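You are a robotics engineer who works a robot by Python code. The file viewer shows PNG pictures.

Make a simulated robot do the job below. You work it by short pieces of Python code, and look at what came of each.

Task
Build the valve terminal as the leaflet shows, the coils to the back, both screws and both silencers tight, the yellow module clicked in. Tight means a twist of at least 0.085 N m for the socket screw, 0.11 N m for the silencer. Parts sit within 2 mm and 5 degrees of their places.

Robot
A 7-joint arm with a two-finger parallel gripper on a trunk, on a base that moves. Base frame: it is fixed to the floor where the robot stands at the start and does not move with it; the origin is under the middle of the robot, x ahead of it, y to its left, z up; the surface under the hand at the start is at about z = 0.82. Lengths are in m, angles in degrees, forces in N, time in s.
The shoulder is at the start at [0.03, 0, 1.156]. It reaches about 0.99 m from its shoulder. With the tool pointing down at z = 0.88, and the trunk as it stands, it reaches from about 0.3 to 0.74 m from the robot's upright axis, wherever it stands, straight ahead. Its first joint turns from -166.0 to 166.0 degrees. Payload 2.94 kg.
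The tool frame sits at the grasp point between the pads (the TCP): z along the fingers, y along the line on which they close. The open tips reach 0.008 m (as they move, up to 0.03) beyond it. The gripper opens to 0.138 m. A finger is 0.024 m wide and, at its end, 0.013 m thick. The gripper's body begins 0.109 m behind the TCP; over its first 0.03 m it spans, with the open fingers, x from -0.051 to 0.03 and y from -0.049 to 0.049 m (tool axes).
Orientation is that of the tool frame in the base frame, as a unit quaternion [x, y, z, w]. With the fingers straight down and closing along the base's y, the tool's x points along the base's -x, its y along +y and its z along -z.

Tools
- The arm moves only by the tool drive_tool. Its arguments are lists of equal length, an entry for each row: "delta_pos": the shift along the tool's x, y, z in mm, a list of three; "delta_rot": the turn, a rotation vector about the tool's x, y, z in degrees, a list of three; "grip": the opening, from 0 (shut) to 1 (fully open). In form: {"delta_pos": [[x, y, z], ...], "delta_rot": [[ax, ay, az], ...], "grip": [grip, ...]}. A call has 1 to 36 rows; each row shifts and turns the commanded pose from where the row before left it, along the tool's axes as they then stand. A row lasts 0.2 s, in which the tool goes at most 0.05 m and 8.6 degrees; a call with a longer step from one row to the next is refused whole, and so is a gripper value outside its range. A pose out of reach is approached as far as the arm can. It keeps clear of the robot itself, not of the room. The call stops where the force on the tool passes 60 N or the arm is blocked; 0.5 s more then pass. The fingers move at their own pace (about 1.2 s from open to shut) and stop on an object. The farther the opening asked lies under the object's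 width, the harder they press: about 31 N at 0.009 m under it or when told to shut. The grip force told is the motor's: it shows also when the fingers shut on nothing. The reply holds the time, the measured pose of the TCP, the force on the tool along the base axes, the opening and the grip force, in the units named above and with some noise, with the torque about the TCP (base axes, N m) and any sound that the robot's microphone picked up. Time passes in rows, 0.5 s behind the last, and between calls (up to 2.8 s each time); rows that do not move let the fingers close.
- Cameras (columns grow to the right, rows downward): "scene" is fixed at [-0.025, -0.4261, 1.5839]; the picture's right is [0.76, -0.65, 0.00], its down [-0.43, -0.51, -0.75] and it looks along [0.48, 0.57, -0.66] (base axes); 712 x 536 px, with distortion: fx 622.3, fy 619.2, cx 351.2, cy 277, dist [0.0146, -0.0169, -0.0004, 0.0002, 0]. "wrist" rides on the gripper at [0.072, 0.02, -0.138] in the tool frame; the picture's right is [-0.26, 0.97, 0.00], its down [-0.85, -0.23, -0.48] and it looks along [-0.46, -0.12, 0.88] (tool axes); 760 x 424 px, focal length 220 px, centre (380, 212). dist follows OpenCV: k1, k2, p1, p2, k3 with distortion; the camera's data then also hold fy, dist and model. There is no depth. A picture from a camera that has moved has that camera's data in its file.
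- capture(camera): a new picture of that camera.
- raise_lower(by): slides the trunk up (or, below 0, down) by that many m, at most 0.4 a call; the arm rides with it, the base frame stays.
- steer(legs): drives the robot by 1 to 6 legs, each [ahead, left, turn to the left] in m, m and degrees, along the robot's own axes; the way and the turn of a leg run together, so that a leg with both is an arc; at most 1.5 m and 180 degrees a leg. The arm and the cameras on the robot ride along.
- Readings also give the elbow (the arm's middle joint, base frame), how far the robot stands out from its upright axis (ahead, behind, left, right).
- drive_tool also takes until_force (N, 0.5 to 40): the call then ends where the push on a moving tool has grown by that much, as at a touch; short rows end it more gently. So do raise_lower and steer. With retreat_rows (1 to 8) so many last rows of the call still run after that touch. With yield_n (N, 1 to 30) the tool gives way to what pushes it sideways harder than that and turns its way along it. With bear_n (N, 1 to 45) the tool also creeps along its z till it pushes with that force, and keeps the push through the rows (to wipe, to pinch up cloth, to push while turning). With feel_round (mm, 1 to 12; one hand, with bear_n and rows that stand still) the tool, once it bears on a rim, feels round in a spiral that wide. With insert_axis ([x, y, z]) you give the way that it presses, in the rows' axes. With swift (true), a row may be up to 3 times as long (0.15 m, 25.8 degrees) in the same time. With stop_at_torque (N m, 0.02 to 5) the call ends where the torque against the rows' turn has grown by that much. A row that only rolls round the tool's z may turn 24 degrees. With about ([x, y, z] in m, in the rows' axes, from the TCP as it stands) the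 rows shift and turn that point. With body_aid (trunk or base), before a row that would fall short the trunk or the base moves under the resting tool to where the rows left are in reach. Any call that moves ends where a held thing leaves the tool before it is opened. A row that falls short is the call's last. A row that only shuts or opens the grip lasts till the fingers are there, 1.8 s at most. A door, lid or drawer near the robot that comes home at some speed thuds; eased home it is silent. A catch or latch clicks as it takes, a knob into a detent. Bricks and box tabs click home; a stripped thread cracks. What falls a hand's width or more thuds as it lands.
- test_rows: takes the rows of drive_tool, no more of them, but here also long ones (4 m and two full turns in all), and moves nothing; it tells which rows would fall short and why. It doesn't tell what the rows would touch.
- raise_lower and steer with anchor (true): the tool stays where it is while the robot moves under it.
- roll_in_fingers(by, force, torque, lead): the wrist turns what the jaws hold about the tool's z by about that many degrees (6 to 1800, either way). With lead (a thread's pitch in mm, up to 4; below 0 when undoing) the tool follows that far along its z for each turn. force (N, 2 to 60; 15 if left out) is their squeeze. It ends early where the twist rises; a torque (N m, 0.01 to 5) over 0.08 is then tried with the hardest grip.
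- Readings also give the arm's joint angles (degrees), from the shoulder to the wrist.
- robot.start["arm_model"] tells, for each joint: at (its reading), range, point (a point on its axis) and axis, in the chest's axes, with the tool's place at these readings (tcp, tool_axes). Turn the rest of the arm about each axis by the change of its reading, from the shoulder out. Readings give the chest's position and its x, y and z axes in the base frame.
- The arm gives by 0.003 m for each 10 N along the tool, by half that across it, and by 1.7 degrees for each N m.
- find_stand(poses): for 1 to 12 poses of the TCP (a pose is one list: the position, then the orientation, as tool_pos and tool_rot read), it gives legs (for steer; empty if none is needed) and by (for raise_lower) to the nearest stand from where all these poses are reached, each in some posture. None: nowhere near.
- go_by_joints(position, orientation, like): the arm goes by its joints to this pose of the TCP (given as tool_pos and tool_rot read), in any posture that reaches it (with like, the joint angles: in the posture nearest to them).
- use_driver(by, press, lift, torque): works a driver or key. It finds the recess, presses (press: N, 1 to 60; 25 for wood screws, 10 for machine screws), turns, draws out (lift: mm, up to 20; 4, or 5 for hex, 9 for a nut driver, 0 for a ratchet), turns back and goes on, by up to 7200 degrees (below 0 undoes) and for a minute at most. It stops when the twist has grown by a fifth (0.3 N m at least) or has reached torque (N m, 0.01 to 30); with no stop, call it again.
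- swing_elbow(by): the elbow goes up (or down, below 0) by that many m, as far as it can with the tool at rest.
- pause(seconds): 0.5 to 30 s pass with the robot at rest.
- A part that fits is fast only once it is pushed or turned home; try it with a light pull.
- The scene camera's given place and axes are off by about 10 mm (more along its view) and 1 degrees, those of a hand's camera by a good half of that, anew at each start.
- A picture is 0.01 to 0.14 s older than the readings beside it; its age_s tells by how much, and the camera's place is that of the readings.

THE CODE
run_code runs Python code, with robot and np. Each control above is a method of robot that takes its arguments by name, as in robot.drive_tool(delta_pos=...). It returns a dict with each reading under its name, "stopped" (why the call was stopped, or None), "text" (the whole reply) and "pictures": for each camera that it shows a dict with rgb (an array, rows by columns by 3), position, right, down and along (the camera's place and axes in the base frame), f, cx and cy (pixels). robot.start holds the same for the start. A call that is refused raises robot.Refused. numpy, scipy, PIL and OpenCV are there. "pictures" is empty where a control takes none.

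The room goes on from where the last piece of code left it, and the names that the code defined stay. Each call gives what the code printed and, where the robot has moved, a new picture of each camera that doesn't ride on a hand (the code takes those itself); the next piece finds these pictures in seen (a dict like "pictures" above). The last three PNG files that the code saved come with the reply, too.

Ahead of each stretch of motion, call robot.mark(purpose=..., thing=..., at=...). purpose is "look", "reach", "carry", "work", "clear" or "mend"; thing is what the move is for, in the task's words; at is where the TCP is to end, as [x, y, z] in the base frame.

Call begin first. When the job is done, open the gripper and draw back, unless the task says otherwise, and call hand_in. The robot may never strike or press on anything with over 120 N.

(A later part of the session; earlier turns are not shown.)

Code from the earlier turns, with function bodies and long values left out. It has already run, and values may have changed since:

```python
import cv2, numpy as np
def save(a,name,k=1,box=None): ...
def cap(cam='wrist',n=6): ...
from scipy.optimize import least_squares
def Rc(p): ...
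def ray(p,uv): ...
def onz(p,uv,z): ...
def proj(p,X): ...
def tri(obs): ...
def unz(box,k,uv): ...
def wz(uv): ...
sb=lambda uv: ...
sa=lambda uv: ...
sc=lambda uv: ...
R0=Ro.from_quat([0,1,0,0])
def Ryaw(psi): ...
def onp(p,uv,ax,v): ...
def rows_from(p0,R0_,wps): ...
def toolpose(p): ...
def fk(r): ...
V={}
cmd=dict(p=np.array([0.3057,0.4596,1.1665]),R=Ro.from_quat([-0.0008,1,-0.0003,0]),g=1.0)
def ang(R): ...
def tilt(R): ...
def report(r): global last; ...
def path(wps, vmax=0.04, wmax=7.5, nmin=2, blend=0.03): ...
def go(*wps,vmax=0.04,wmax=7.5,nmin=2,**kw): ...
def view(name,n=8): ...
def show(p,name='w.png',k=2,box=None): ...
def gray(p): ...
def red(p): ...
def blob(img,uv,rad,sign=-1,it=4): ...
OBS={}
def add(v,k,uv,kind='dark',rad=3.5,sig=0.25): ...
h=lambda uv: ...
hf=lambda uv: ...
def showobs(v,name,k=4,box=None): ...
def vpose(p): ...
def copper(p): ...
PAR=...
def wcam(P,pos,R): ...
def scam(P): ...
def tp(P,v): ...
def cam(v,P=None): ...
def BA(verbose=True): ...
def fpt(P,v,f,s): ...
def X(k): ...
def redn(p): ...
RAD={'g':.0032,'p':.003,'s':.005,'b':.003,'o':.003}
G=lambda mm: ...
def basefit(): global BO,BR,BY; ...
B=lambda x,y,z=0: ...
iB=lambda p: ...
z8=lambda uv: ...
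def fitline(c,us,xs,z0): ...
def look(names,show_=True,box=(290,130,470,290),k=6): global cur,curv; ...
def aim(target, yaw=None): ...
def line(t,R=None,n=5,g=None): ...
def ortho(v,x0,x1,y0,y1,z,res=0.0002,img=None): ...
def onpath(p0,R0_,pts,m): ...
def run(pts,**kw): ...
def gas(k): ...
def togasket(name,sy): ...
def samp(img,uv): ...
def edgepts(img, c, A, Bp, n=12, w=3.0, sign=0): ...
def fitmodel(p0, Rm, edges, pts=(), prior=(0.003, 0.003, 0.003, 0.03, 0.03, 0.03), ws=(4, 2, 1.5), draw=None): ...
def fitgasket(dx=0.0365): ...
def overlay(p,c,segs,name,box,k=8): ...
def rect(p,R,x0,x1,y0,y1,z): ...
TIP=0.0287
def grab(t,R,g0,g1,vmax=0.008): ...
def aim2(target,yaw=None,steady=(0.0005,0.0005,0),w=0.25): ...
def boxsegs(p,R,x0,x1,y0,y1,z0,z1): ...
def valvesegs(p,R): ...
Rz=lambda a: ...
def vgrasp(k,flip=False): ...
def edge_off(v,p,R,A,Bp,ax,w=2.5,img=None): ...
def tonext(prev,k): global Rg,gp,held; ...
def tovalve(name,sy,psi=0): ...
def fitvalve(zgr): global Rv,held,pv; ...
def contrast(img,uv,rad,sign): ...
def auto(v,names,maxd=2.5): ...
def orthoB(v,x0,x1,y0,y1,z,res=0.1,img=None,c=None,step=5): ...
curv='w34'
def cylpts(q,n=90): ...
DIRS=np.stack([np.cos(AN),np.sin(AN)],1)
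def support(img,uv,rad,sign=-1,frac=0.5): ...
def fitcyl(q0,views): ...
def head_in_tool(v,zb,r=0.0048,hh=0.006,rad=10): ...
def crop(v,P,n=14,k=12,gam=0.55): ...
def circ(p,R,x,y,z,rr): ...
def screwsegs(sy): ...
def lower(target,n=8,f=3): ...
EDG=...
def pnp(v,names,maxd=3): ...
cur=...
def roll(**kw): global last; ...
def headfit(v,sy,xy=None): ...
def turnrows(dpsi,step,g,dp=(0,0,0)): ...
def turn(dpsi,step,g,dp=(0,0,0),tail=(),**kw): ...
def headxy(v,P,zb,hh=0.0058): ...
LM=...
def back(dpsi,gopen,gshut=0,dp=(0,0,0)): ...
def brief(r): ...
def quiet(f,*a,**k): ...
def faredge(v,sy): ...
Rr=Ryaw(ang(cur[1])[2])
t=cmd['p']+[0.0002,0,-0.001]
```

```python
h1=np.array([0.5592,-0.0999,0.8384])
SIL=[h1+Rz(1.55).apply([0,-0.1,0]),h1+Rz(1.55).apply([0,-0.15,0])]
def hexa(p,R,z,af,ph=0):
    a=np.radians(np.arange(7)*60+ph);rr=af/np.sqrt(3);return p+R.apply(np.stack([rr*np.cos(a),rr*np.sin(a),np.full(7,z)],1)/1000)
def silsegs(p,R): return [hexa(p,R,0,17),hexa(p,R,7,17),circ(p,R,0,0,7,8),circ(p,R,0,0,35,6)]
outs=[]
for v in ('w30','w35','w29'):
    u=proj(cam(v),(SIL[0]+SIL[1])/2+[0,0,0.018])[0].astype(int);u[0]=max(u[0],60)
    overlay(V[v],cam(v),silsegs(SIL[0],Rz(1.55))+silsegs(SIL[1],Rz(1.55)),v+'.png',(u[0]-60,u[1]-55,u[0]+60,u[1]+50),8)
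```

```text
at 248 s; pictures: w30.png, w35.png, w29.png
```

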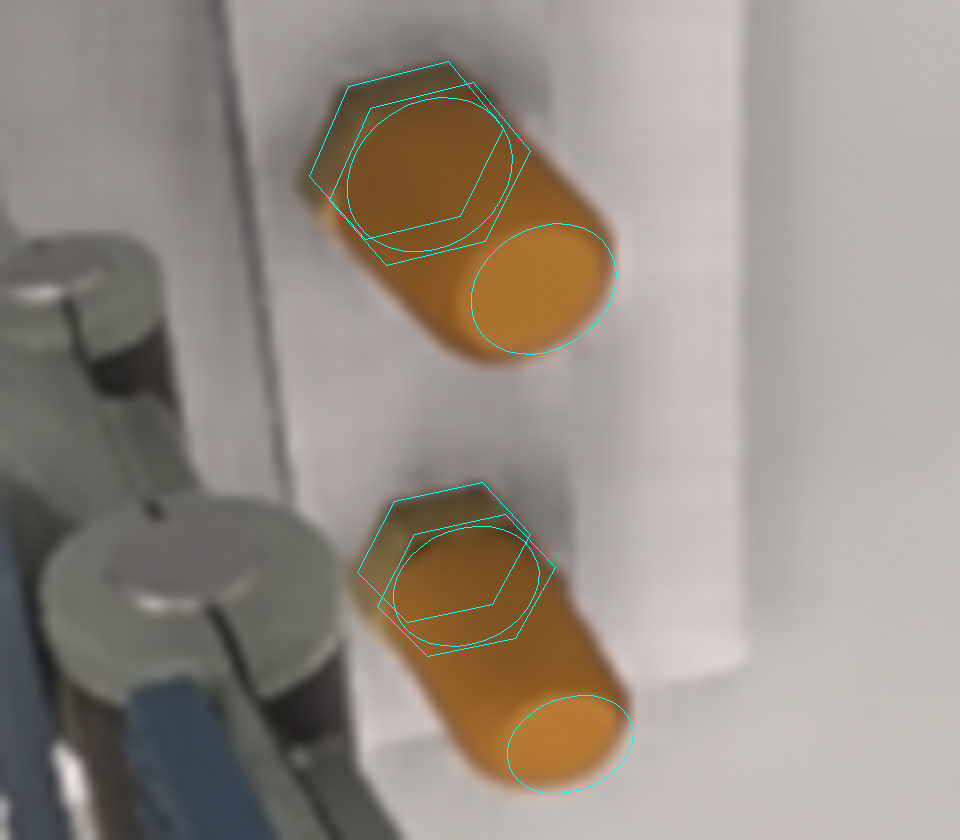

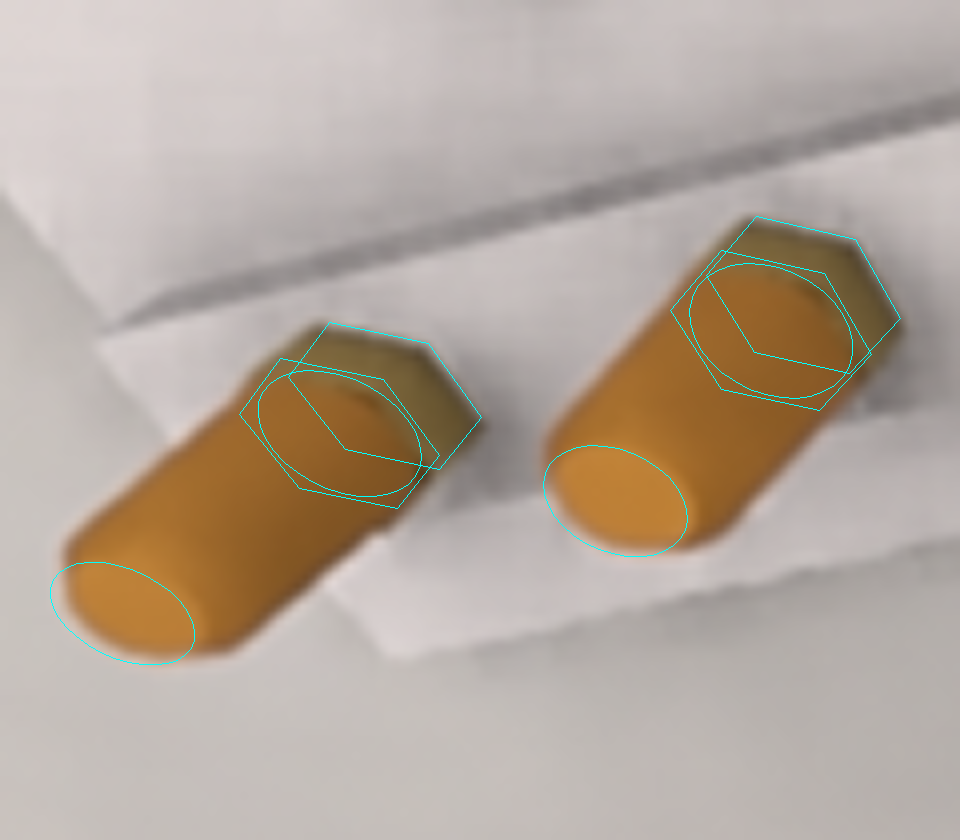

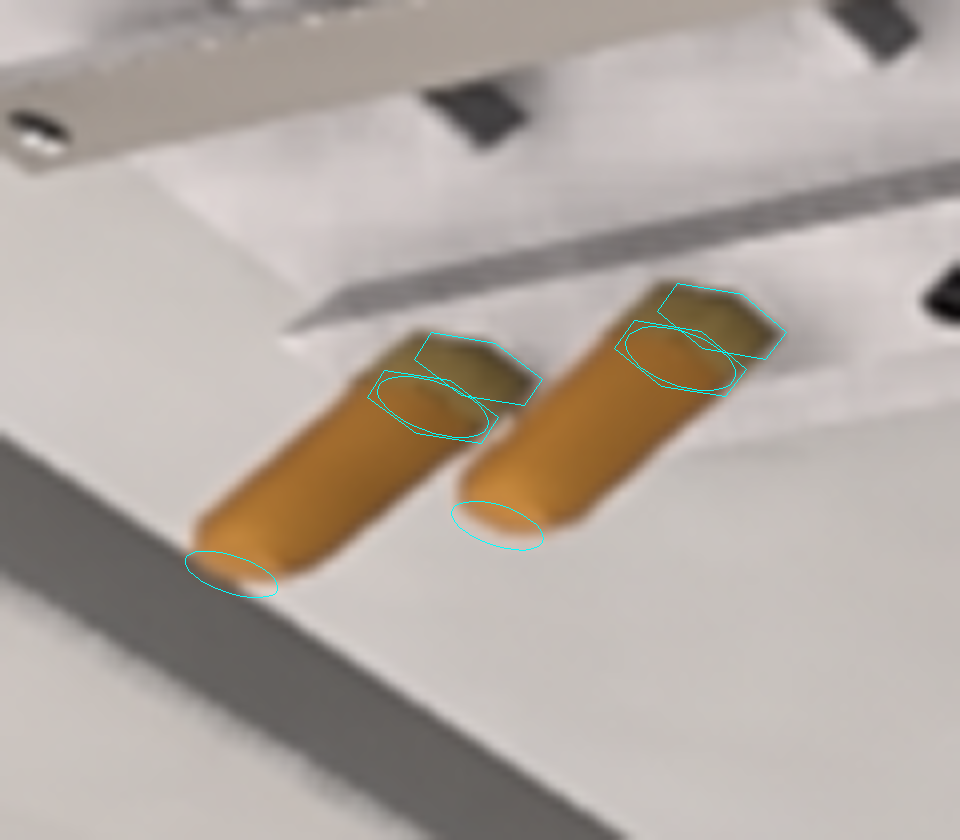

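```python
p=cmd['p'].copy();Rr=cmd['R']
robot.mark(purpose='clear',thing='second socket screw',at=p.tolist())
r=run([(p,Rr,G(18))])
gp=SIL[0]+[0.0012,-0.0012,0.012+TIP+0.0005];Rg=Ryaw(BY+30)
robot.mark(purpose='reach',thing='first silencer',at=gp.tolist())
held=dict(p=np.zeros(3),yaw=0)
pts=path([(p+[0,0,0.014],Rr,G(20)),(p+[0.008,-0.02,0.028],Ryaw(-70),G(24)),([0.52,-0.09,0.95],Ryaw(0),G(28)),(gp+[-0.004,0.009,0.048],Rg,G(30)),(gp+[0,0,0.028],Rg,G(30)),(gp+[0,0,0.006],Rg,G(30))],vmax=0.032,wmax=8.4)
r=run(pts+[(gp+[0,0,0.002],Rg,G(30)),(gp,Rg,G(30)),(gp,Rg,G(30))])
look([],False)
def orange(p): a=p['rgb'];return (a[...,0]-a[...,2])/(a.sum(2)+30)
def silpts(x,y,zb,r1=0.00725,z1=0.0315,r2=0.0057,z2=0.0335):
    a=np.linspace(0,2*np.pi,72,endpoint=False);f=lambda rr,z:np.stack([x+rr*np.cos(a),y+rr*np.sin(a),np.full(72,zb+z)],1)
    return np.vstack([hexa(np.array([x,y,zb]),Rz(1.55),0,17),hexa(np.array([x,y,zb]),Rz(1.55),7,17),f(r1,z1),f(r2,z2)])
def silfit(v,P):
    c=cam(v);uv=proj(c,P+[0,0,0.018])[0];s=support(orange(V[v]),uv,28,sign=1,frac=0.35)
    so=least_squares(lambda x:(proj(c,silpts(x[0],x[1],P[2]))@DIRS.T).max(0)+x[2]*1000-s,[P[0],P[1],0],x_scale=0.001,loss='soft_l1',f_scale=0.3)
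    print('sil',so.x,'rms %.2f'%so.fun.std(),'rel tool',(so.x[:2]-cur[0][:2])*1000);return np.r_[so.x[:2],P[2]]
sp=silfit(curv,SIL[0])
def silsegs(p,R): return [hexa(p,R,0,17),hexa(p,R,7,17),circ(p,R,0,0,33.5,5.7)]
overlay(V[curv],cam(curv),silsegs(sp,Rz(1.55)),'b.png',(320,150,440,250),8)
Sx=cap('scene',12);overlay(Sx,cam('s'),[circ(BO,BR,-5.9,y,50.2,4.25) for y in (80.2,-80.1)],'a.png',(285,235,400,345),9)
```

```text
t 248.9 stop: None | cmd [0.4481 0.0716 0.9241] read [0.4496 0.0701 0.9245] fk [0.4496 0.072  0.9252]
   yaw cmd/read/fk -79.63 -79.45 -79.53 tilt [-0.35  0.29] F [-0.1, -0.8, -0.2] M [0.01, 0.0, -0.01] open 0.0182 gf 0.0 j [-8.2, 29.2, -23.4, 116.6, 18.6, 38.1, 52.2] chest [0.0001, 0.1549, 1.1553]
    {'mean force': [-1.05, 0.33, 0.14], "joints allow a turn about the tool's z of": [160.0, -290.0]}
t 253.0 stop: None | cmd [ 0.5631 -0.2011  0.8796] read [ 0.5613 -0.2016  0.8796] fk [ 0.5633 -0.2003  0.8808]
   yaw cmd/read/fk 31.56 31.58 31.49 tilt [-0.14  0.08] F [0.5, 0.3, 0.4] M [0.03, -0.04, -0.01] open 0.0301 gf 0.1 j [34.4, 59.2, 1.3, 63.0, -1.4, 57.9, -64.4] chest [0.0001, 0.1549, 1.1553]
    {"joints allow a turn about the tool's z of": [260.0, -130.0]}
w56 cam-tool [ 0.562  -0.2018  0.8806] yaw 31.52 [-0.25 -0.04]
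no landmarks [ 0.562  -0.2014  0.8802]
  tool in base [ 100.6  -356.     29.62] held [ 100.6  -356.     29.62] held yaw 29.97 cmd-actual [ 1.1  0.3 -0.6]
sil [ 0.5623 -0.1997  0.0002] rms 0.42 rel tool [0.3622 1.7177]
at 253 s; pictures: scene, b.png, a.png
```

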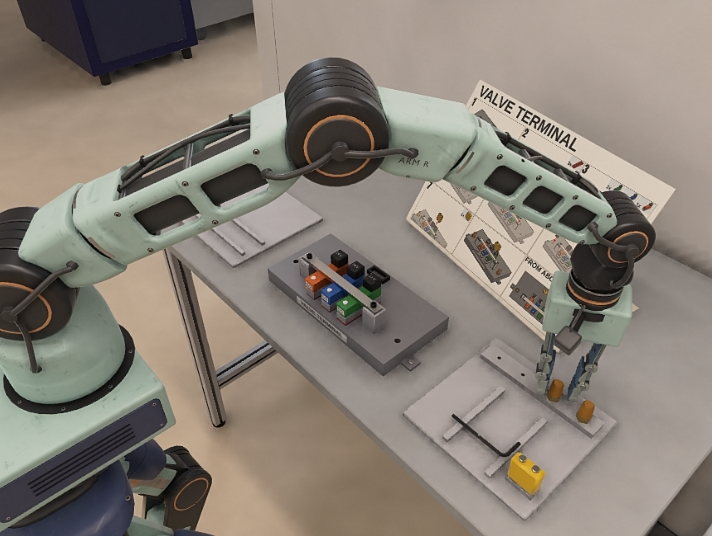

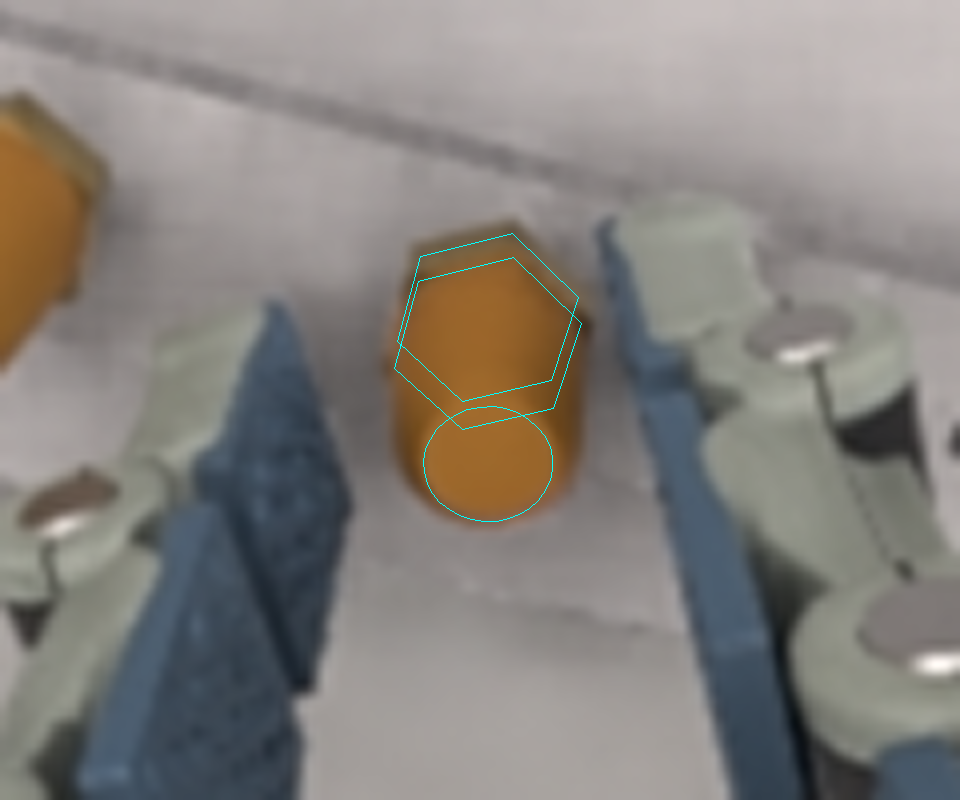

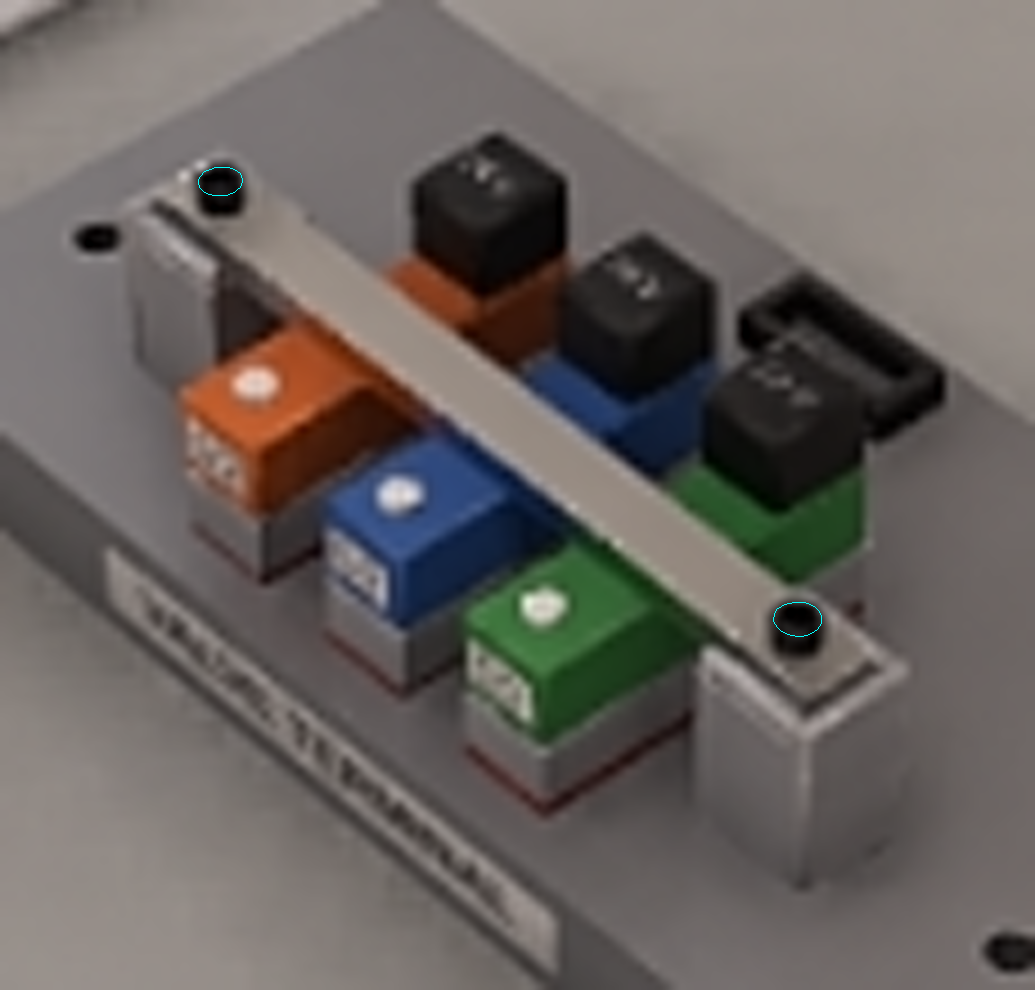

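```python
def silcarry(name,sy,psi,high):
    global held
    t=cmd['p'].copy();Rg=cmd['R']
    tt=B(-0.1,sy,41.5+10+5)+[0.001,-0.0005,0];Rb=Ryaw(BY+psi)
    robot.mark(purpose='carry',thing=name,at=B(0,sy,48).tolist())
    pts=[(t+[0,0,z],Rg,0) for z in (0.004,0.011)];p0=cmd['p'].copy();cmd['p']=pts[-1][0]
    if high: w=[(t+[-0.015,0.03,0.075],Ryaw(40),0),([0.50,0.04,0.985],Ryaw(80),0),(tt+[0.006,-0.03,0.072],Rb,0),(tt+[0,0.002,0.045],Rb,0),(tt,Rb,0)]
    else: w=[(t+[-0.015,0.025,0.055],Ryaw(42),0),(tt+[0.012,-0.025,0.028],Rb,0),(tt+[0.001,-0.003,0.012],Rb,0),(tt,Rb,0)]
    pts+=path([(t+[0,0,0.03],Rg,0)]+w,vmax=0.032,wmax=8.4);cmd['p']=p0
    return run(pts+[pts[-1]]*2)
t=cmd['p']+[0.0002,0.0012,0]
r=run([(t,Rg,G(24)),(t,Rg,G(21)),(t,Rg,G(21)),(t,Rg,0)])
look([],False);vg=curv;zs=(cur[0][2]+V['w56']['vp'][0][2])/2-0.8384
def silsegs(p,R): return [hexa(p,R,0,18),circ(p,R,0,0,33.5,5.7)]
overlay(V[curv],cam(curv),silsegs(cur[0]+cur[1].apply([0,-0.0002,zs]),Rz(1.55)),'a.png',(340,160,420,230),12)
if r['opening']>0.01:
    silcarry('first silencer',130.2,120,True)
    held=dict(p=np.array([0,-0.0002,zs]),yaw=-30)
    LM='silL silR Obtn Bbtn Gbtn'.split()
    look(LM[1:],False);show(V[curv])
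    overlay(V[curv],cam(curv),silsegs(cur[0]+cur[1].apply(held['p']),cur[1]*R0.inv()*Rz(-30))+[circ(BO,BR,-0.2,130.3,0,4.5)],'b.png',(340,160,420,230),12)
```

```text
t 254.3 stop: None | cmd [ 0.5633 -0.1999  0.8796] read [ 0.5632 -0.2     0.8799] fk [ 0.5635 -0.199   0.8808]
   yaw cmd/read/fk 31.56 31.58 31.50 tilt [-0.14  0.08] F [-1.1, 0.7, 0.0] M [-0.01, 0.0, -0.05] open 0.0185 gf 30.9 j [34.3, 59.1, 1.3, 63.2, -1.4, 57.8, -64.3] chest [0.0001, 0.1549, 1.1553]
    {'mean force': [-0.26, 0.03, 0.03], "joints allow a turn about the tool's z of": [260.0, -130.0]}
w57 cam-tool [ 0.5619 -0.2012  0.88  ] yaw 31.46 [-0.1   0.05]
no landmarks [ 0.5628 -0.2003  0.8801]
  tool in base [ 101.4  -354.92   29.51] held [ 101.4  -354.92   29.51] held yaw 29.95 cmd-actual [ 0.5  0.4 -0.5]
t 259.4 stop: None | cmd [0.4491 0.2814 0.9071] read [0.4487 0.2798 0.9078] fk [0.4493 0.281  0.9087]
   yaw cmd/read/fk 121.56 121.33 121.42 tilt [0.06 0.1 ] F [-0.7, 0.2, -0.5] M [0.0, -0.02, 0.03] open 0.0185 gf 31.3 j [3.6, 32.5, 24.4, 115.2, -21.7, 36.6, -86.3] chest [-0.0001, 0.155, 1.1553]
    {'mean force': [0.25, 0.09, -0.67], "joints allow a turn about the tool's z of": [330.0, -120.0]}
w58 cam-tool [0.4489 0.2792 0.9086] yaw 121.42 [0.06 0.06]
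pnp w58 [] [] edges 18 0.11 tool [0.4482 0.2798 0.9079] yaw 121.40 [0.05 0.09] d [-0.7  0.1 -0.4  0.   0.1  0.1]
  tool in base [ -0.04 128.16  57.25] held [  0.17 128.32  15.48] held yaw 89.84 cmd-actual [ 0.9  1.5 -0.7]
at 259 s; pictures: scene, a.png, w.png, b.png
```

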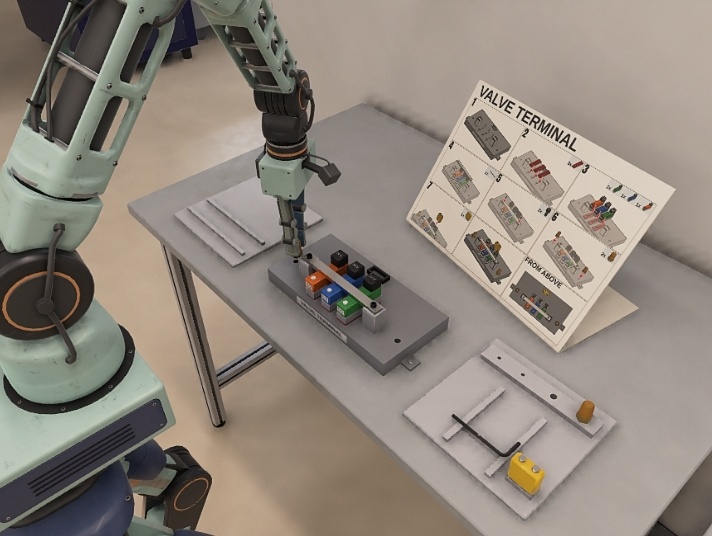

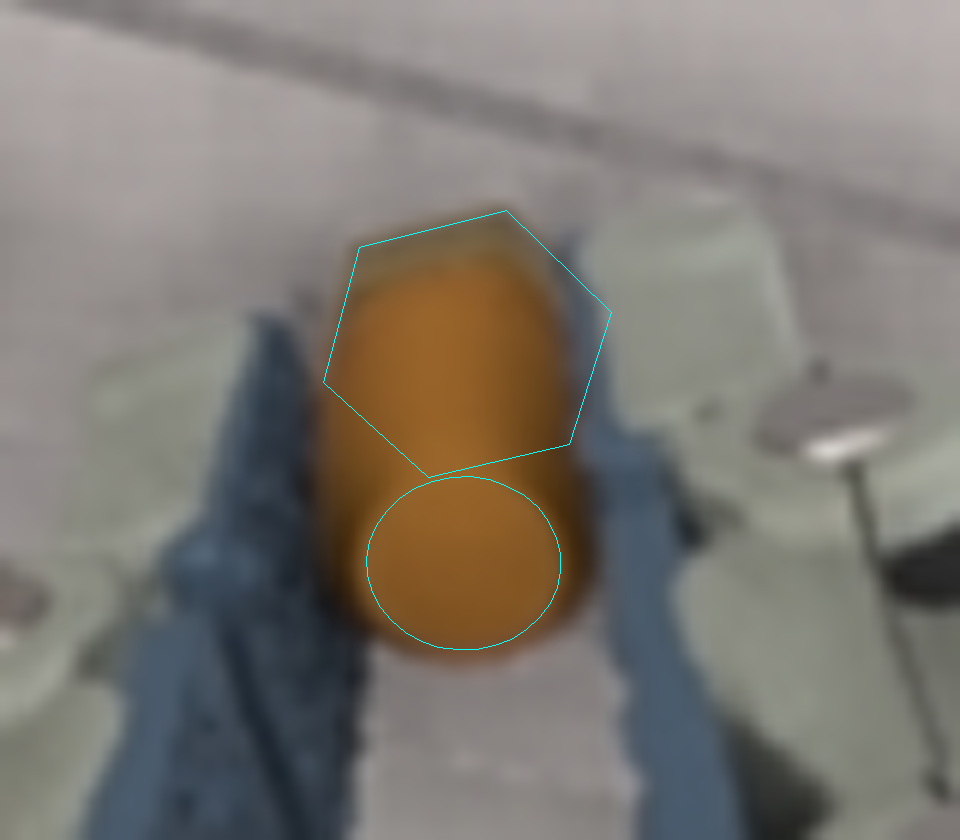

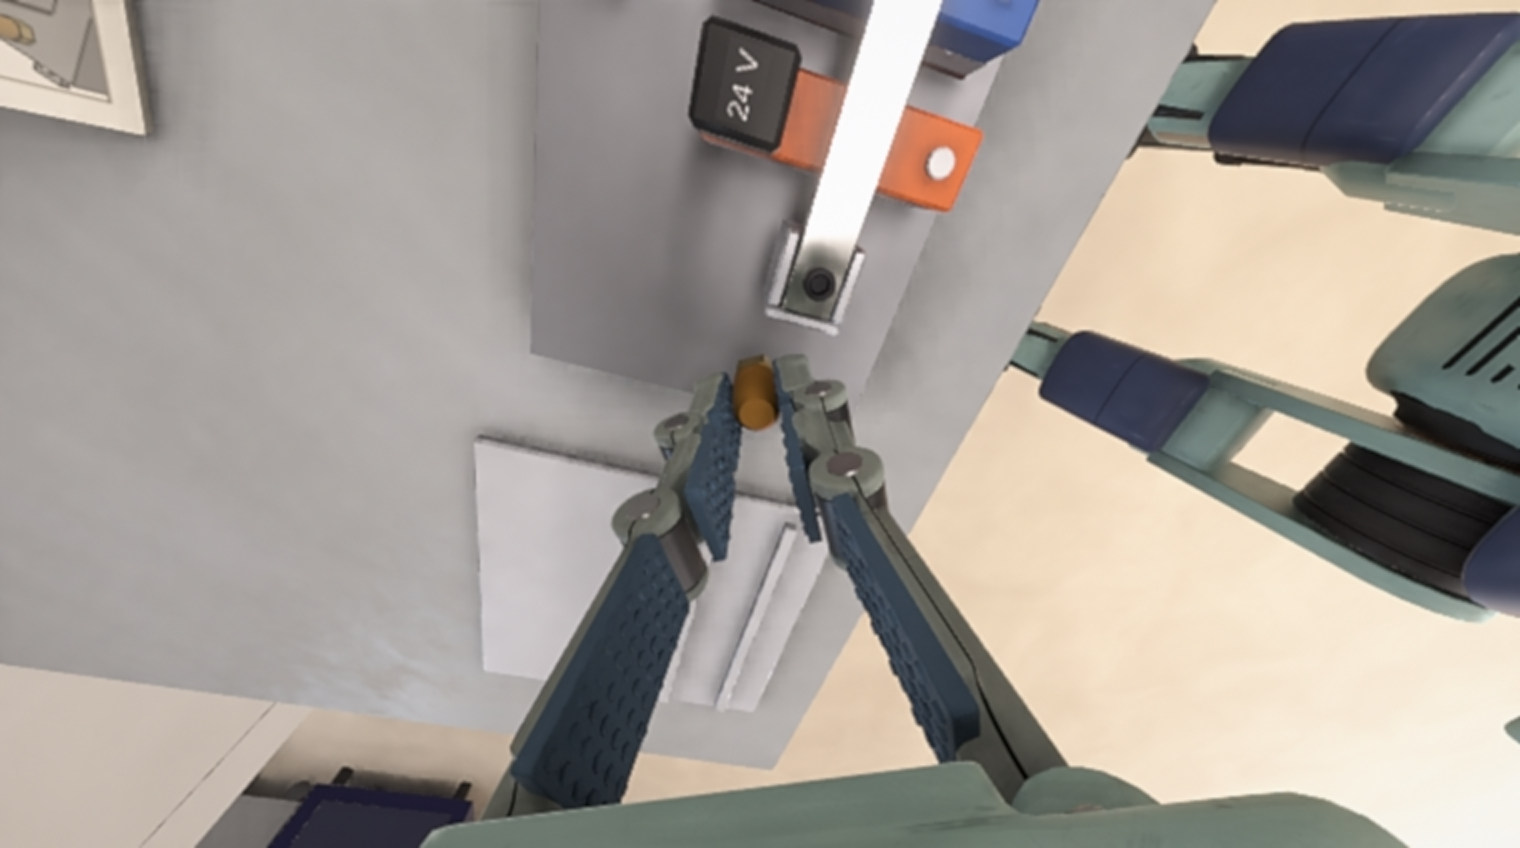

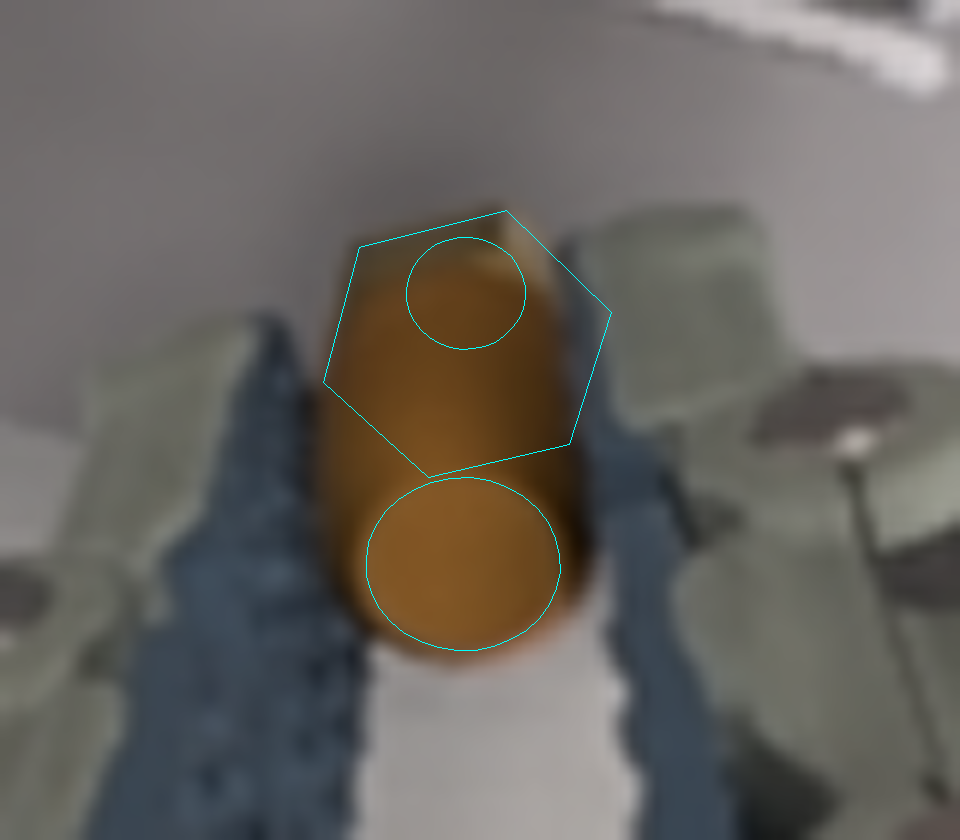

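```python
PAR['X_sL']=B(-5.95,80.15,48);PAR['X_sR']=B(-5.95,-80.1,48)
def auto(v,names,maxd=2.5):
    c=cam(v)
    for k in names:
        OBS.pop((v,k),None)
        uv=proj(c,X(k))[0];d=(X(k)-c['position'])@c['along']
        kind='white' if k.endswith('btn') else 'dark'
        if d<0.03: continue
        rad=np.linalg.norm(proj(c,circ(X(k),BR,0,0,0,4 if kind=='white' else RAD[k[0]]*1000))-uv,axis=1).max()*1.1+1.8
        if not(rad<uv[0]<759-rad and rad<uv[1]<423-rad): continue
        img=V[v]['rgb'].min(2) if kind=='white' else gray(V[v]);sg=1 if kind=='white' else -1
        u=blob(img,uv,rad,sg,6)
        if np.linalg.norm(u-uv)<maxd and contrast(img,u,rad,sg)>35: OBS[(v,k)]=(u,0.25)
c=cam(curv)
print(iB(onz(c,blob(V[curv]['rgb'].min(2),h((940,163)),11,1),X('Obtn')[2])),iB(X('Obtn')),iB(onz(c,blob(gray(V[curv]),h((819,284)),10),X('sL')[2])))
for v in ('w47','w53','w54'): print(v,[iB(onz(cam(v),blob(V[v]['rgb'].min(2),proj(cam(v),X(k))[0],9,1),X(k)[2])) for k in ('Obtn','Bbtn','Gbtn')])
print(edge_off(curv,BO,BR,(30,150,0),(95,150,0),1),edge_off(curv,BO,BR,(99.4,30,0),(99.4,145,0),0),edge_off(curv,BO,BR,(-50,80,0),(-50,135,0),0),sep='\n')
cur=pnp(curv,['Obtn','sL']);print(iB(cur[0]))
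Sx=cap('scene',12);overlay(Sx,cam('s'),silsegs(cur[0]+cur[1].apply(held['p']),cur[1]*R0.inv()*Rz(-30))+[circ(BO,BR,-0.2,130.3,0,4.5)],'a.png',(272,228,322,272),18)
```

```text
[-31.05  40.64  39.7 ] [-30.26  40.36  39.7 ] [-6.47 81.11 48.  ]
w47 [array([-30.54,  40.27,  39.7 ]), array([-29.77,  -0.48,  39.7 ]), array([-29.92, -39.7 ,  39.7 ])]
w53 [array([-30.35,  40.26,  39.7 ]), array([-29.66,  -0.49,  39.7 ]), array([-29.72, -39.7 ,  39.7 ])]
w54 [array([-30.45,  40.05,  39.7 ]), array([-29.94,  -0.45,  39.7 ]), array([-30.39, -39.76,  39.7 ])]
[150.2 150.  150.  150.1 149.8 150.1 149.9 150.1 150.  150.  150.2 150. ]
[ 98.7  99.1  98.7 100.9  99.7  99.6 100.6  98.8  98.6  99.1  99.6  99.2]
[-50.1 -50.  -50.3 -50.1 -50.  -50.1 -50.1 -50.  -50.1 -50.  -49.3 -50.7]
pnp w58 [] [] edges 18 0.12 tool [0.4482 0.2798 0.9079] yaw 121.40 [0.05 0.09] d [-0.7  0.  -0.4  0.   0.1  0.1]
[ -0.04 128.15  57.26]
at 259 s; pictures: a.png
```

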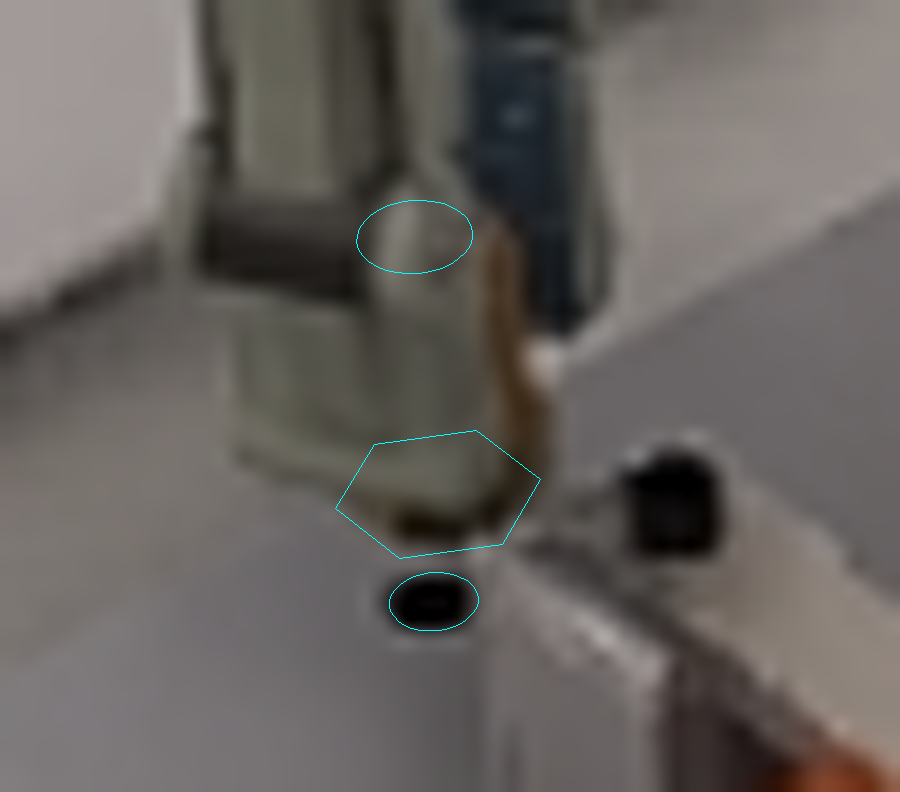

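```python
_auto=auto
def auto(v,names,maxd=2.5): _auto(v,names,{1.2:2.0,0.7:1.3}.get(maxd,maxd))
EDG=EDG[:8]
cur=pnp(curv,['Obtn','sL']);print(iB(cur[0]))
LM='Obtn Bbtn Gbtn sL'.split()
t,Rr=aim2(B(-0.15,130.2,9.5),None,steady=(0.0008,0.0008,0),w=0.6)
r=run(line(t,Rr,2)+[(t,Rr,0)]*2)
look(LM,False)
Sx=cap('scene',12);overlay(Sx,cam('s'),silsegs(cur[0]+cur[1].apply(held['p']),cur[1]*R0.inv()*Rz(-30))+[circ(BO,BR,-0.2,130.3,0,4.5)],'a.png',(272,228,322,272),14)
```

```text
pnp w58 ['Obtn', 'sL'] [-1.  -0.1 -0.  -1.1] edges 18 0.14 tool [0.4485 0.2795 0.9082] yaw 121.44 [0.03 0.11] d [-0.4 -0.3 -0.1  0.3  0.5  0.9]
[  0.21 127.81  57.61]
t 260.3 stop: None | cmd [0.4485 0.2831 0.9012] read [0.4491 0.2842 0.9013] fk [0.45   0.2839 0.9022]
   yaw cmd/read/fk 121.56 121.43 121.36 tilt [0.06 0.1 ] F [-0.4, -0.6, -1.4] M [0.02, 0.0, -0.05] open 0.0185 gf 30.4 j [2.8, 33.4, 23.9, 115.0, -22.2, 35.9, -85.5] chest [0.0001, 0.1549, 1.1553]
    {'mean force': [0.0, 0.18, -0.71], "joints allow a turn about the tool's z of": [330.0, -120.0]}
w59 cam-tool [0.4499 0.2825 0.9026] yaw 121.49 [0.08 0.12]
pnp w59 [] [] edges 22 0.21 tool [0.449  0.2828 0.9014] yaw 121.43 [0.06 0.11] d [-0.6 -0.7 -0.6 -0.1  0.1  0.1]
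  tool in base [  0.82 131.06  50.84] held [  1.04 131.23   9.07] held yaw 89.87 cmd-actual [-0.4  0.4 -0.2]
at 260 s; pictures: scene, a.png
```

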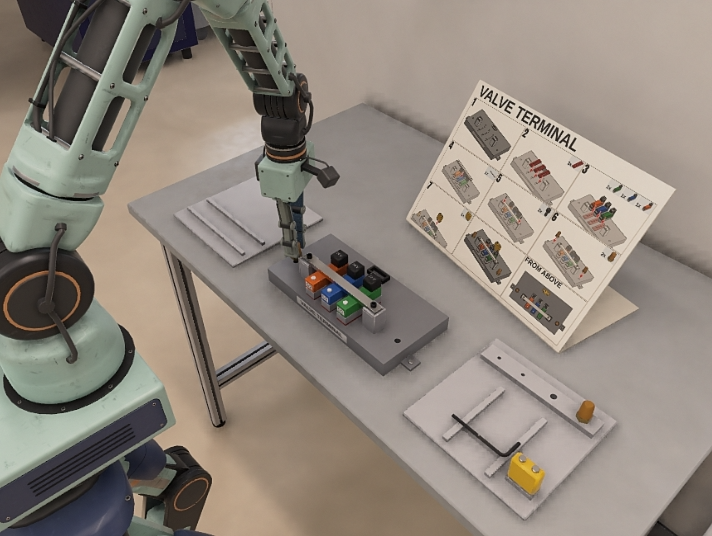

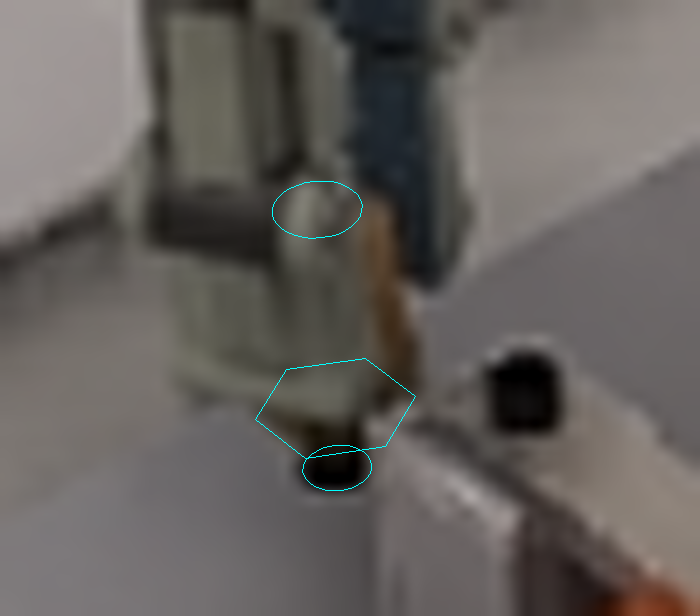

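```python
def pnp(v,names,maxd=3):
    PAR['d_'+v]=np.zeros(6)
    for kk in [k for k in OBS if k[0]==v]: del OBS[kk]
    if not names: p,R=tp(PAR,v);print('no landmarks',p);return p,R
    for it in range(3):
        _auto(v,names,[4.5,2.5,1.5][it]);ks=[k for k in names if (v,k) in OBS];c=cam(v);EP=[];EU=[];EN=[];EI=[]
        for ie,(a,b) in enumerate(EDG):
            A,Bp=B(*a),B(*b)
            if min((A-c['position'])@c['along'],(Bp-c['position'])@c['along'])<0.05: continue
            s,u,nr=edgepts(V[v]['rgb'],c,A,Bp,n=10,w=[3,1.8,1.3][it]);P=A+np.outer(s,Bp-A)
            l=samp(V[v]['rgb'],(u-2.5*nr)[None])[0];r_=samp(V[v]['rgb'],(u+2.5*nr)[None])[0]
            gr=lambda x:(np.ptp(x,axis=1)<18)&(x[:,1]<=(x[:,0]+x[:,2])/2+2)
            ok=(u[:,0]>4)&(u[:,0]<755)&(u[:,1]>4)&(u[:,1]<419)&gr(l)&gr(r_)&(np.abs((l-r_).mean(1))>5)
            EP+=list(P[ok]);EU+=list(u[ok]);EN+=[nr]*int(ok.sum());EI+=[ie]*int(ok.sum())
        def parts(d):
            P=dict(PAR);P['d_'+v]=d;c=cam(v,P)
            e=(proj(c,np.array([X(k) for k in ks]))-np.array([OBS[(v,k)][0] for k in ks])).ravel() if ks else np.zeros(0)
            f=((proj(c,np.array(EP))-np.array(EU))*np.array(EN)).sum(1) if EP else np.zeros(0);return e,f
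        def res(d):
            e,f=parts(d);a=np.r_[e/0.25,f/0.8];return np.r_[a/(1+(a/2)**2)**0.25,d[:3]/0.0015,d[3:]/0.0015]
        s=least_squares(res,PAR['d_'+v],x_scale=0.001);PAR['d_'+v]=s.x
    e,f=parts(s.x);p,R=tp(PAR,v);EI=np.array(EI)
    print('pnp',v,ks,e.round(1),'edges',{int(i):round(float(np.median(f[EI==i])),1) for i in set(EI)},'tool',p,'yaw %.2f'%ang(R)[2],tilt(R).round(2),'d',(s.x*1000).round(1));return p,R
PAR['X_Obtn']=B(-30.38,40.25,39.7)
for v in ('w58','w59'): cur=pnp(v,LM);print(iB(cur[0]),iB(cur[0]+cur[1].apply(held['p'])))
```

```text
pnp w58 ['Obtn', 'sL'] [-0.4 -0.   0.  -0.7] edges {0: -0.4, 2: -0.2, 4: -0.4} tool [0.4484 0.2794 0.9076] yaw 121.49 [0.02 0.16] d [-0.5 -0.4 -0.7  1.2  0.6  1.7]
[  0.19 127.7   57.01] [  0.38 127.91  15.24]
pnp w59 ['Obtn', 'sL'] [-0.6  0.   0.3 -0.9] edges {0: -0.2, 2: 0.0, 4: -0.3, 5: 0.6} tool [0.449  0.2824 0.9011] yaw 121.50 [0.07 0.18] d [-0.6 -1.  -0.9  1.3 -0.1  1.2]
[  0.83 130.72  50.48] [  1.06 130.95   8.71]
at 260 s; pictures: none, as the robot has not moved
```

```python
t,Rr=aim(B(-0.05,130.35,2))
pts=line(t,Rr,7);pts=[(np.r_[t[:2],q[2]],Q,g) for q,Q,g in pts]
r=run([pts[0]]+pts,until_force=3)
look(LM,box=(335,150,425,235),k=8)
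```

```text
t 262.8 stop: stopped in row 8: the force on the tool changed by as much as was asked; the commanded pose now lies on the row's line, as far along as the tool got | cmd [0.4474 0.2825 0.8945] read [0.4489 0.284  0.894 ] fk [0.4483 0.2836 0.8953]
   yaw cmd/read/fk 121.56 121.33 121.41 tilt [-0.04  0.16] F [-1.7, 0.5, -1.0] M [0.0, 0.05, 0.0] open 0.0185 gf 31.0 j [2.4, 34.1, 23.4, 115.3, -22.7, 35.0, -85.1] chest [0.0001, 0.155, 1.1553]
    {"joints allow a turn about the tool's z of": [330.0, -120.0], 'stopped in row 8': "the force on the tool changed by as much as was asked; the commanded pose now lies on the row's line, as far along as the tool got"}
w60 cam-tool [0.4482 0.2831 0.8948] yaw 121.40 [-0.06  0.07]
pnp w60 ['Obtn', 'sL'] [-0.2 -0.1 -0.  -1. ] edges {0: -0.4, 2: -0.3, 4: -0.5, 5: -0.7} tool [0.4477 0.2815 0.894 ] yaw 121.49 [-0.1   0.17] d [-0.8 -2.1 -0.6  1.3  0.9  1.9]
  tool in base [ -0.48 129.83  43.36] held [ -0.38 130.06   1.59] held yaw 89.93 cmd-actual [-0.3  1.   0.6]
at 263 s; pictures: scene, b.png
```

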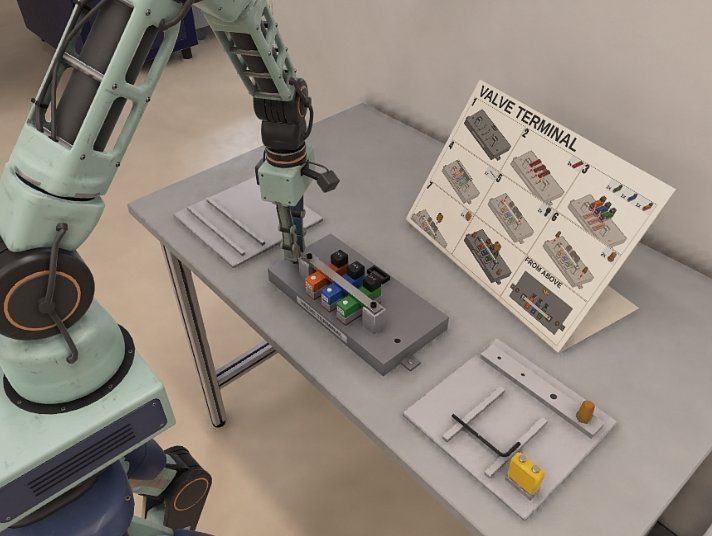

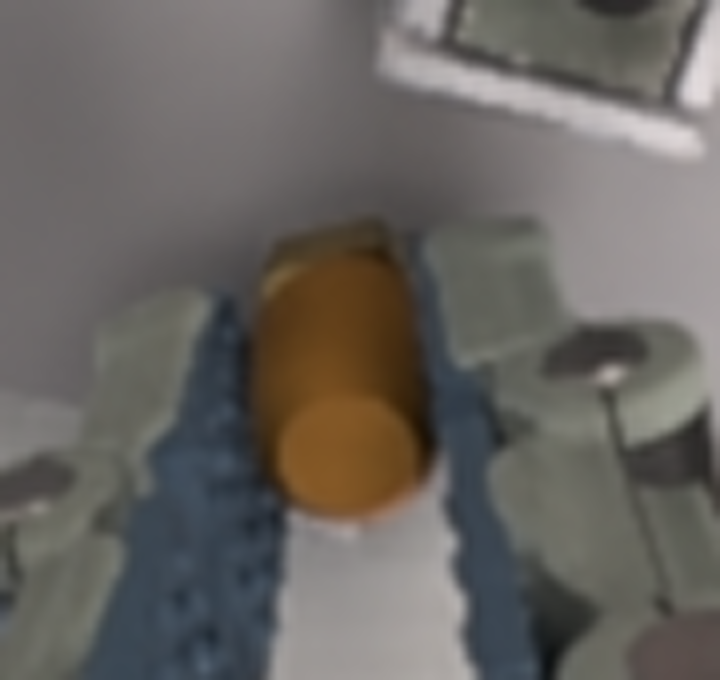

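```python
robot.mark(purpose='work',thing='first silencer',at=B(0,130.2,42).tolist())
r=turn(-240,15,0,dp=(0,0,-0.0013),stop_at_torque=0.09)
look(LM,box=(335,150,425,235),k=8)
Sx=cap('scene',12);overlay(Sx,cam('s'),silsegs(B(-0.2,130.3,0),cur[1]*R0.inv()*Rz(-30)),'a.png',(272,228,322,272),16)
```

```text
t 266.3 stop: None | cmd [0.4474 0.2825 0.8932] read [0.4474 0.2817 0.8945] fk [0.4482 0.2822 0.895 ]
   yaw cmd/read/fk -118.44 -118.56 -118.41 tilt [ 0.22 -0.14] F [1.5, -2.0, 2.3] M [-0.03, 0.01, 0.01] open 0.0185 gf 30.5 j [-45.4, 36.9, -34.7, 115.6, 33.8, 37.5, 107.0] chest [0.0001, 0.1548, 1.1553]
    {"joints allow a turn about the tool's z of": [90.0, -360.0]}
w61 cam-tool [0.4475 0.2816 0.894 ] yaw -118.47 [ 0.22 -0.13]
pnp w61 ['Obtn'] [ 1.1 -0.8] edges {0: -0.6, 2: -0.1, 3: -0.1, 4: -0.2, 5: 0.2, 6: 0.4, 7: -0.3} tool [0.4485 0.2816 0.8941] yaw -118.41 [ 0.21 -0.21] d [ 0.9 -0.2 -0.3 -1.4  0.2  1.2]
  tool in base [  0.27 129.86  43.54] held [  0.25 129.8    1.77] held yaw -149.97 cmd-actual [-1.   1.  -0.9]
at 266 s; pictures: scene, b.png, a.png
```

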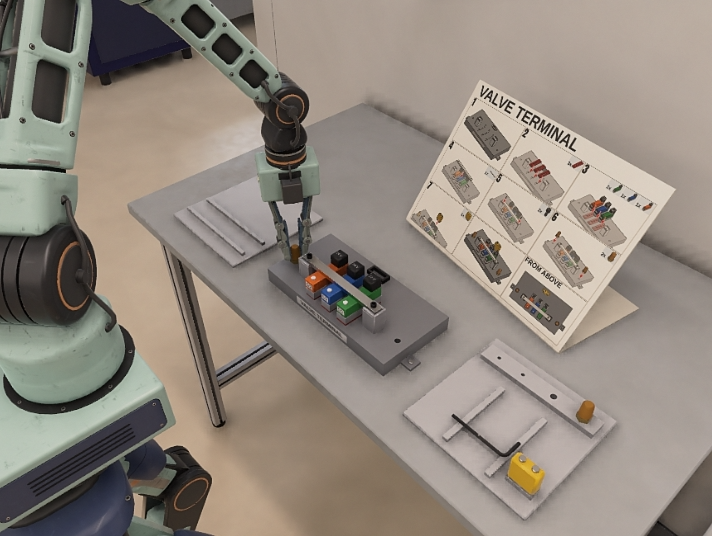

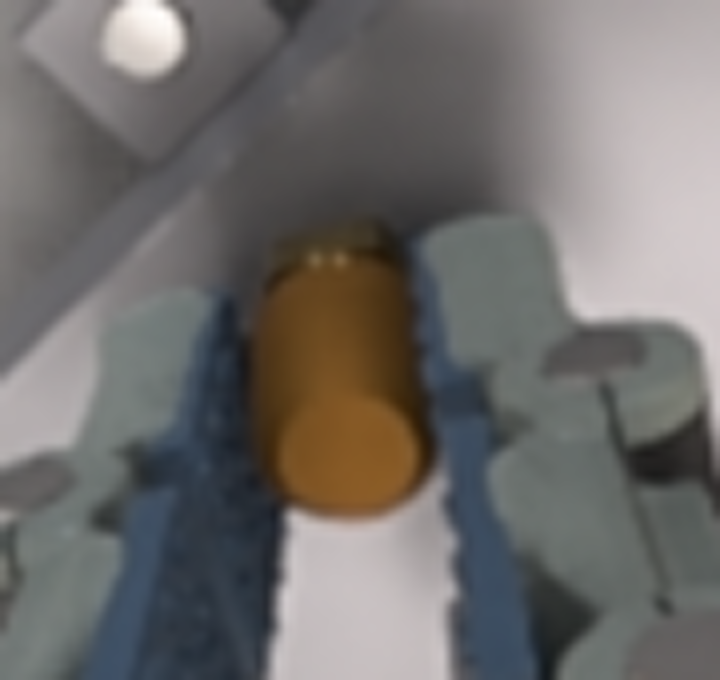

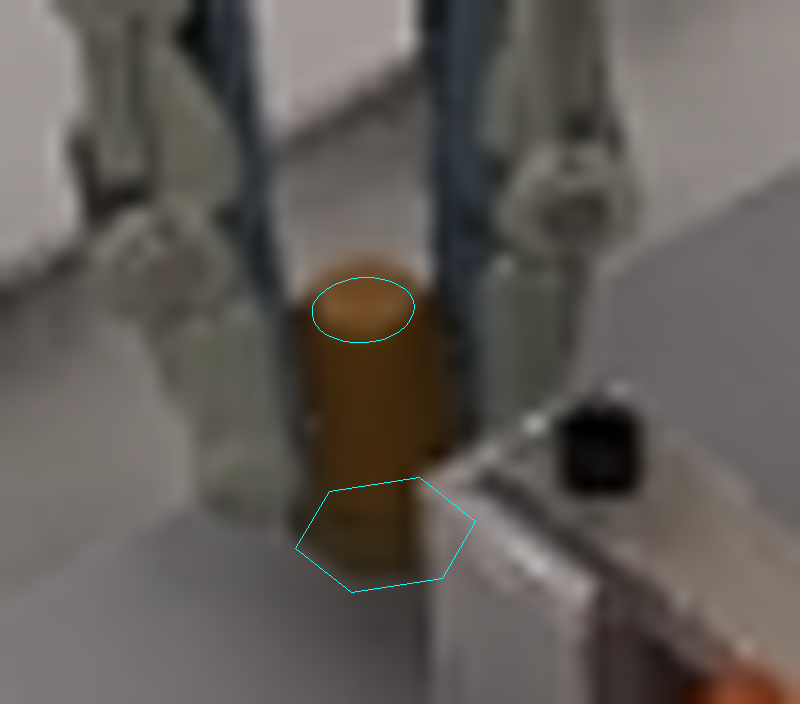

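```python
t=cmd['p']+[0.0003,-0.0004,0.0028]
r=run([(t,cmd['R'],0)]*3)
```

```text
t 266.9 stop: None | cmd [0.4477 0.2821 0.896 ] read [0.4474 0.2817 0.8945] fk [0.448  0.2825 0.8947]
   yaw cmd/read/fk -118.44 -118.56 -118.50 tilt [ 0.22 -0.14] F [0.1, -1.2, -6.0] M [0.01, -0.02, 0.0] open 0.0185 gf 30.4 j [-45.4, 36.9, -34.7, 115.6, 33.8, 37.6, 107.1] chest [0.0005, 0.155, 1.1552]
    {'mean force': [0.84, -0.64, -5.65], "joints allow a turn about the tool's z of": [90.0, -360.0]}
at 267 s; pictures: scene
```

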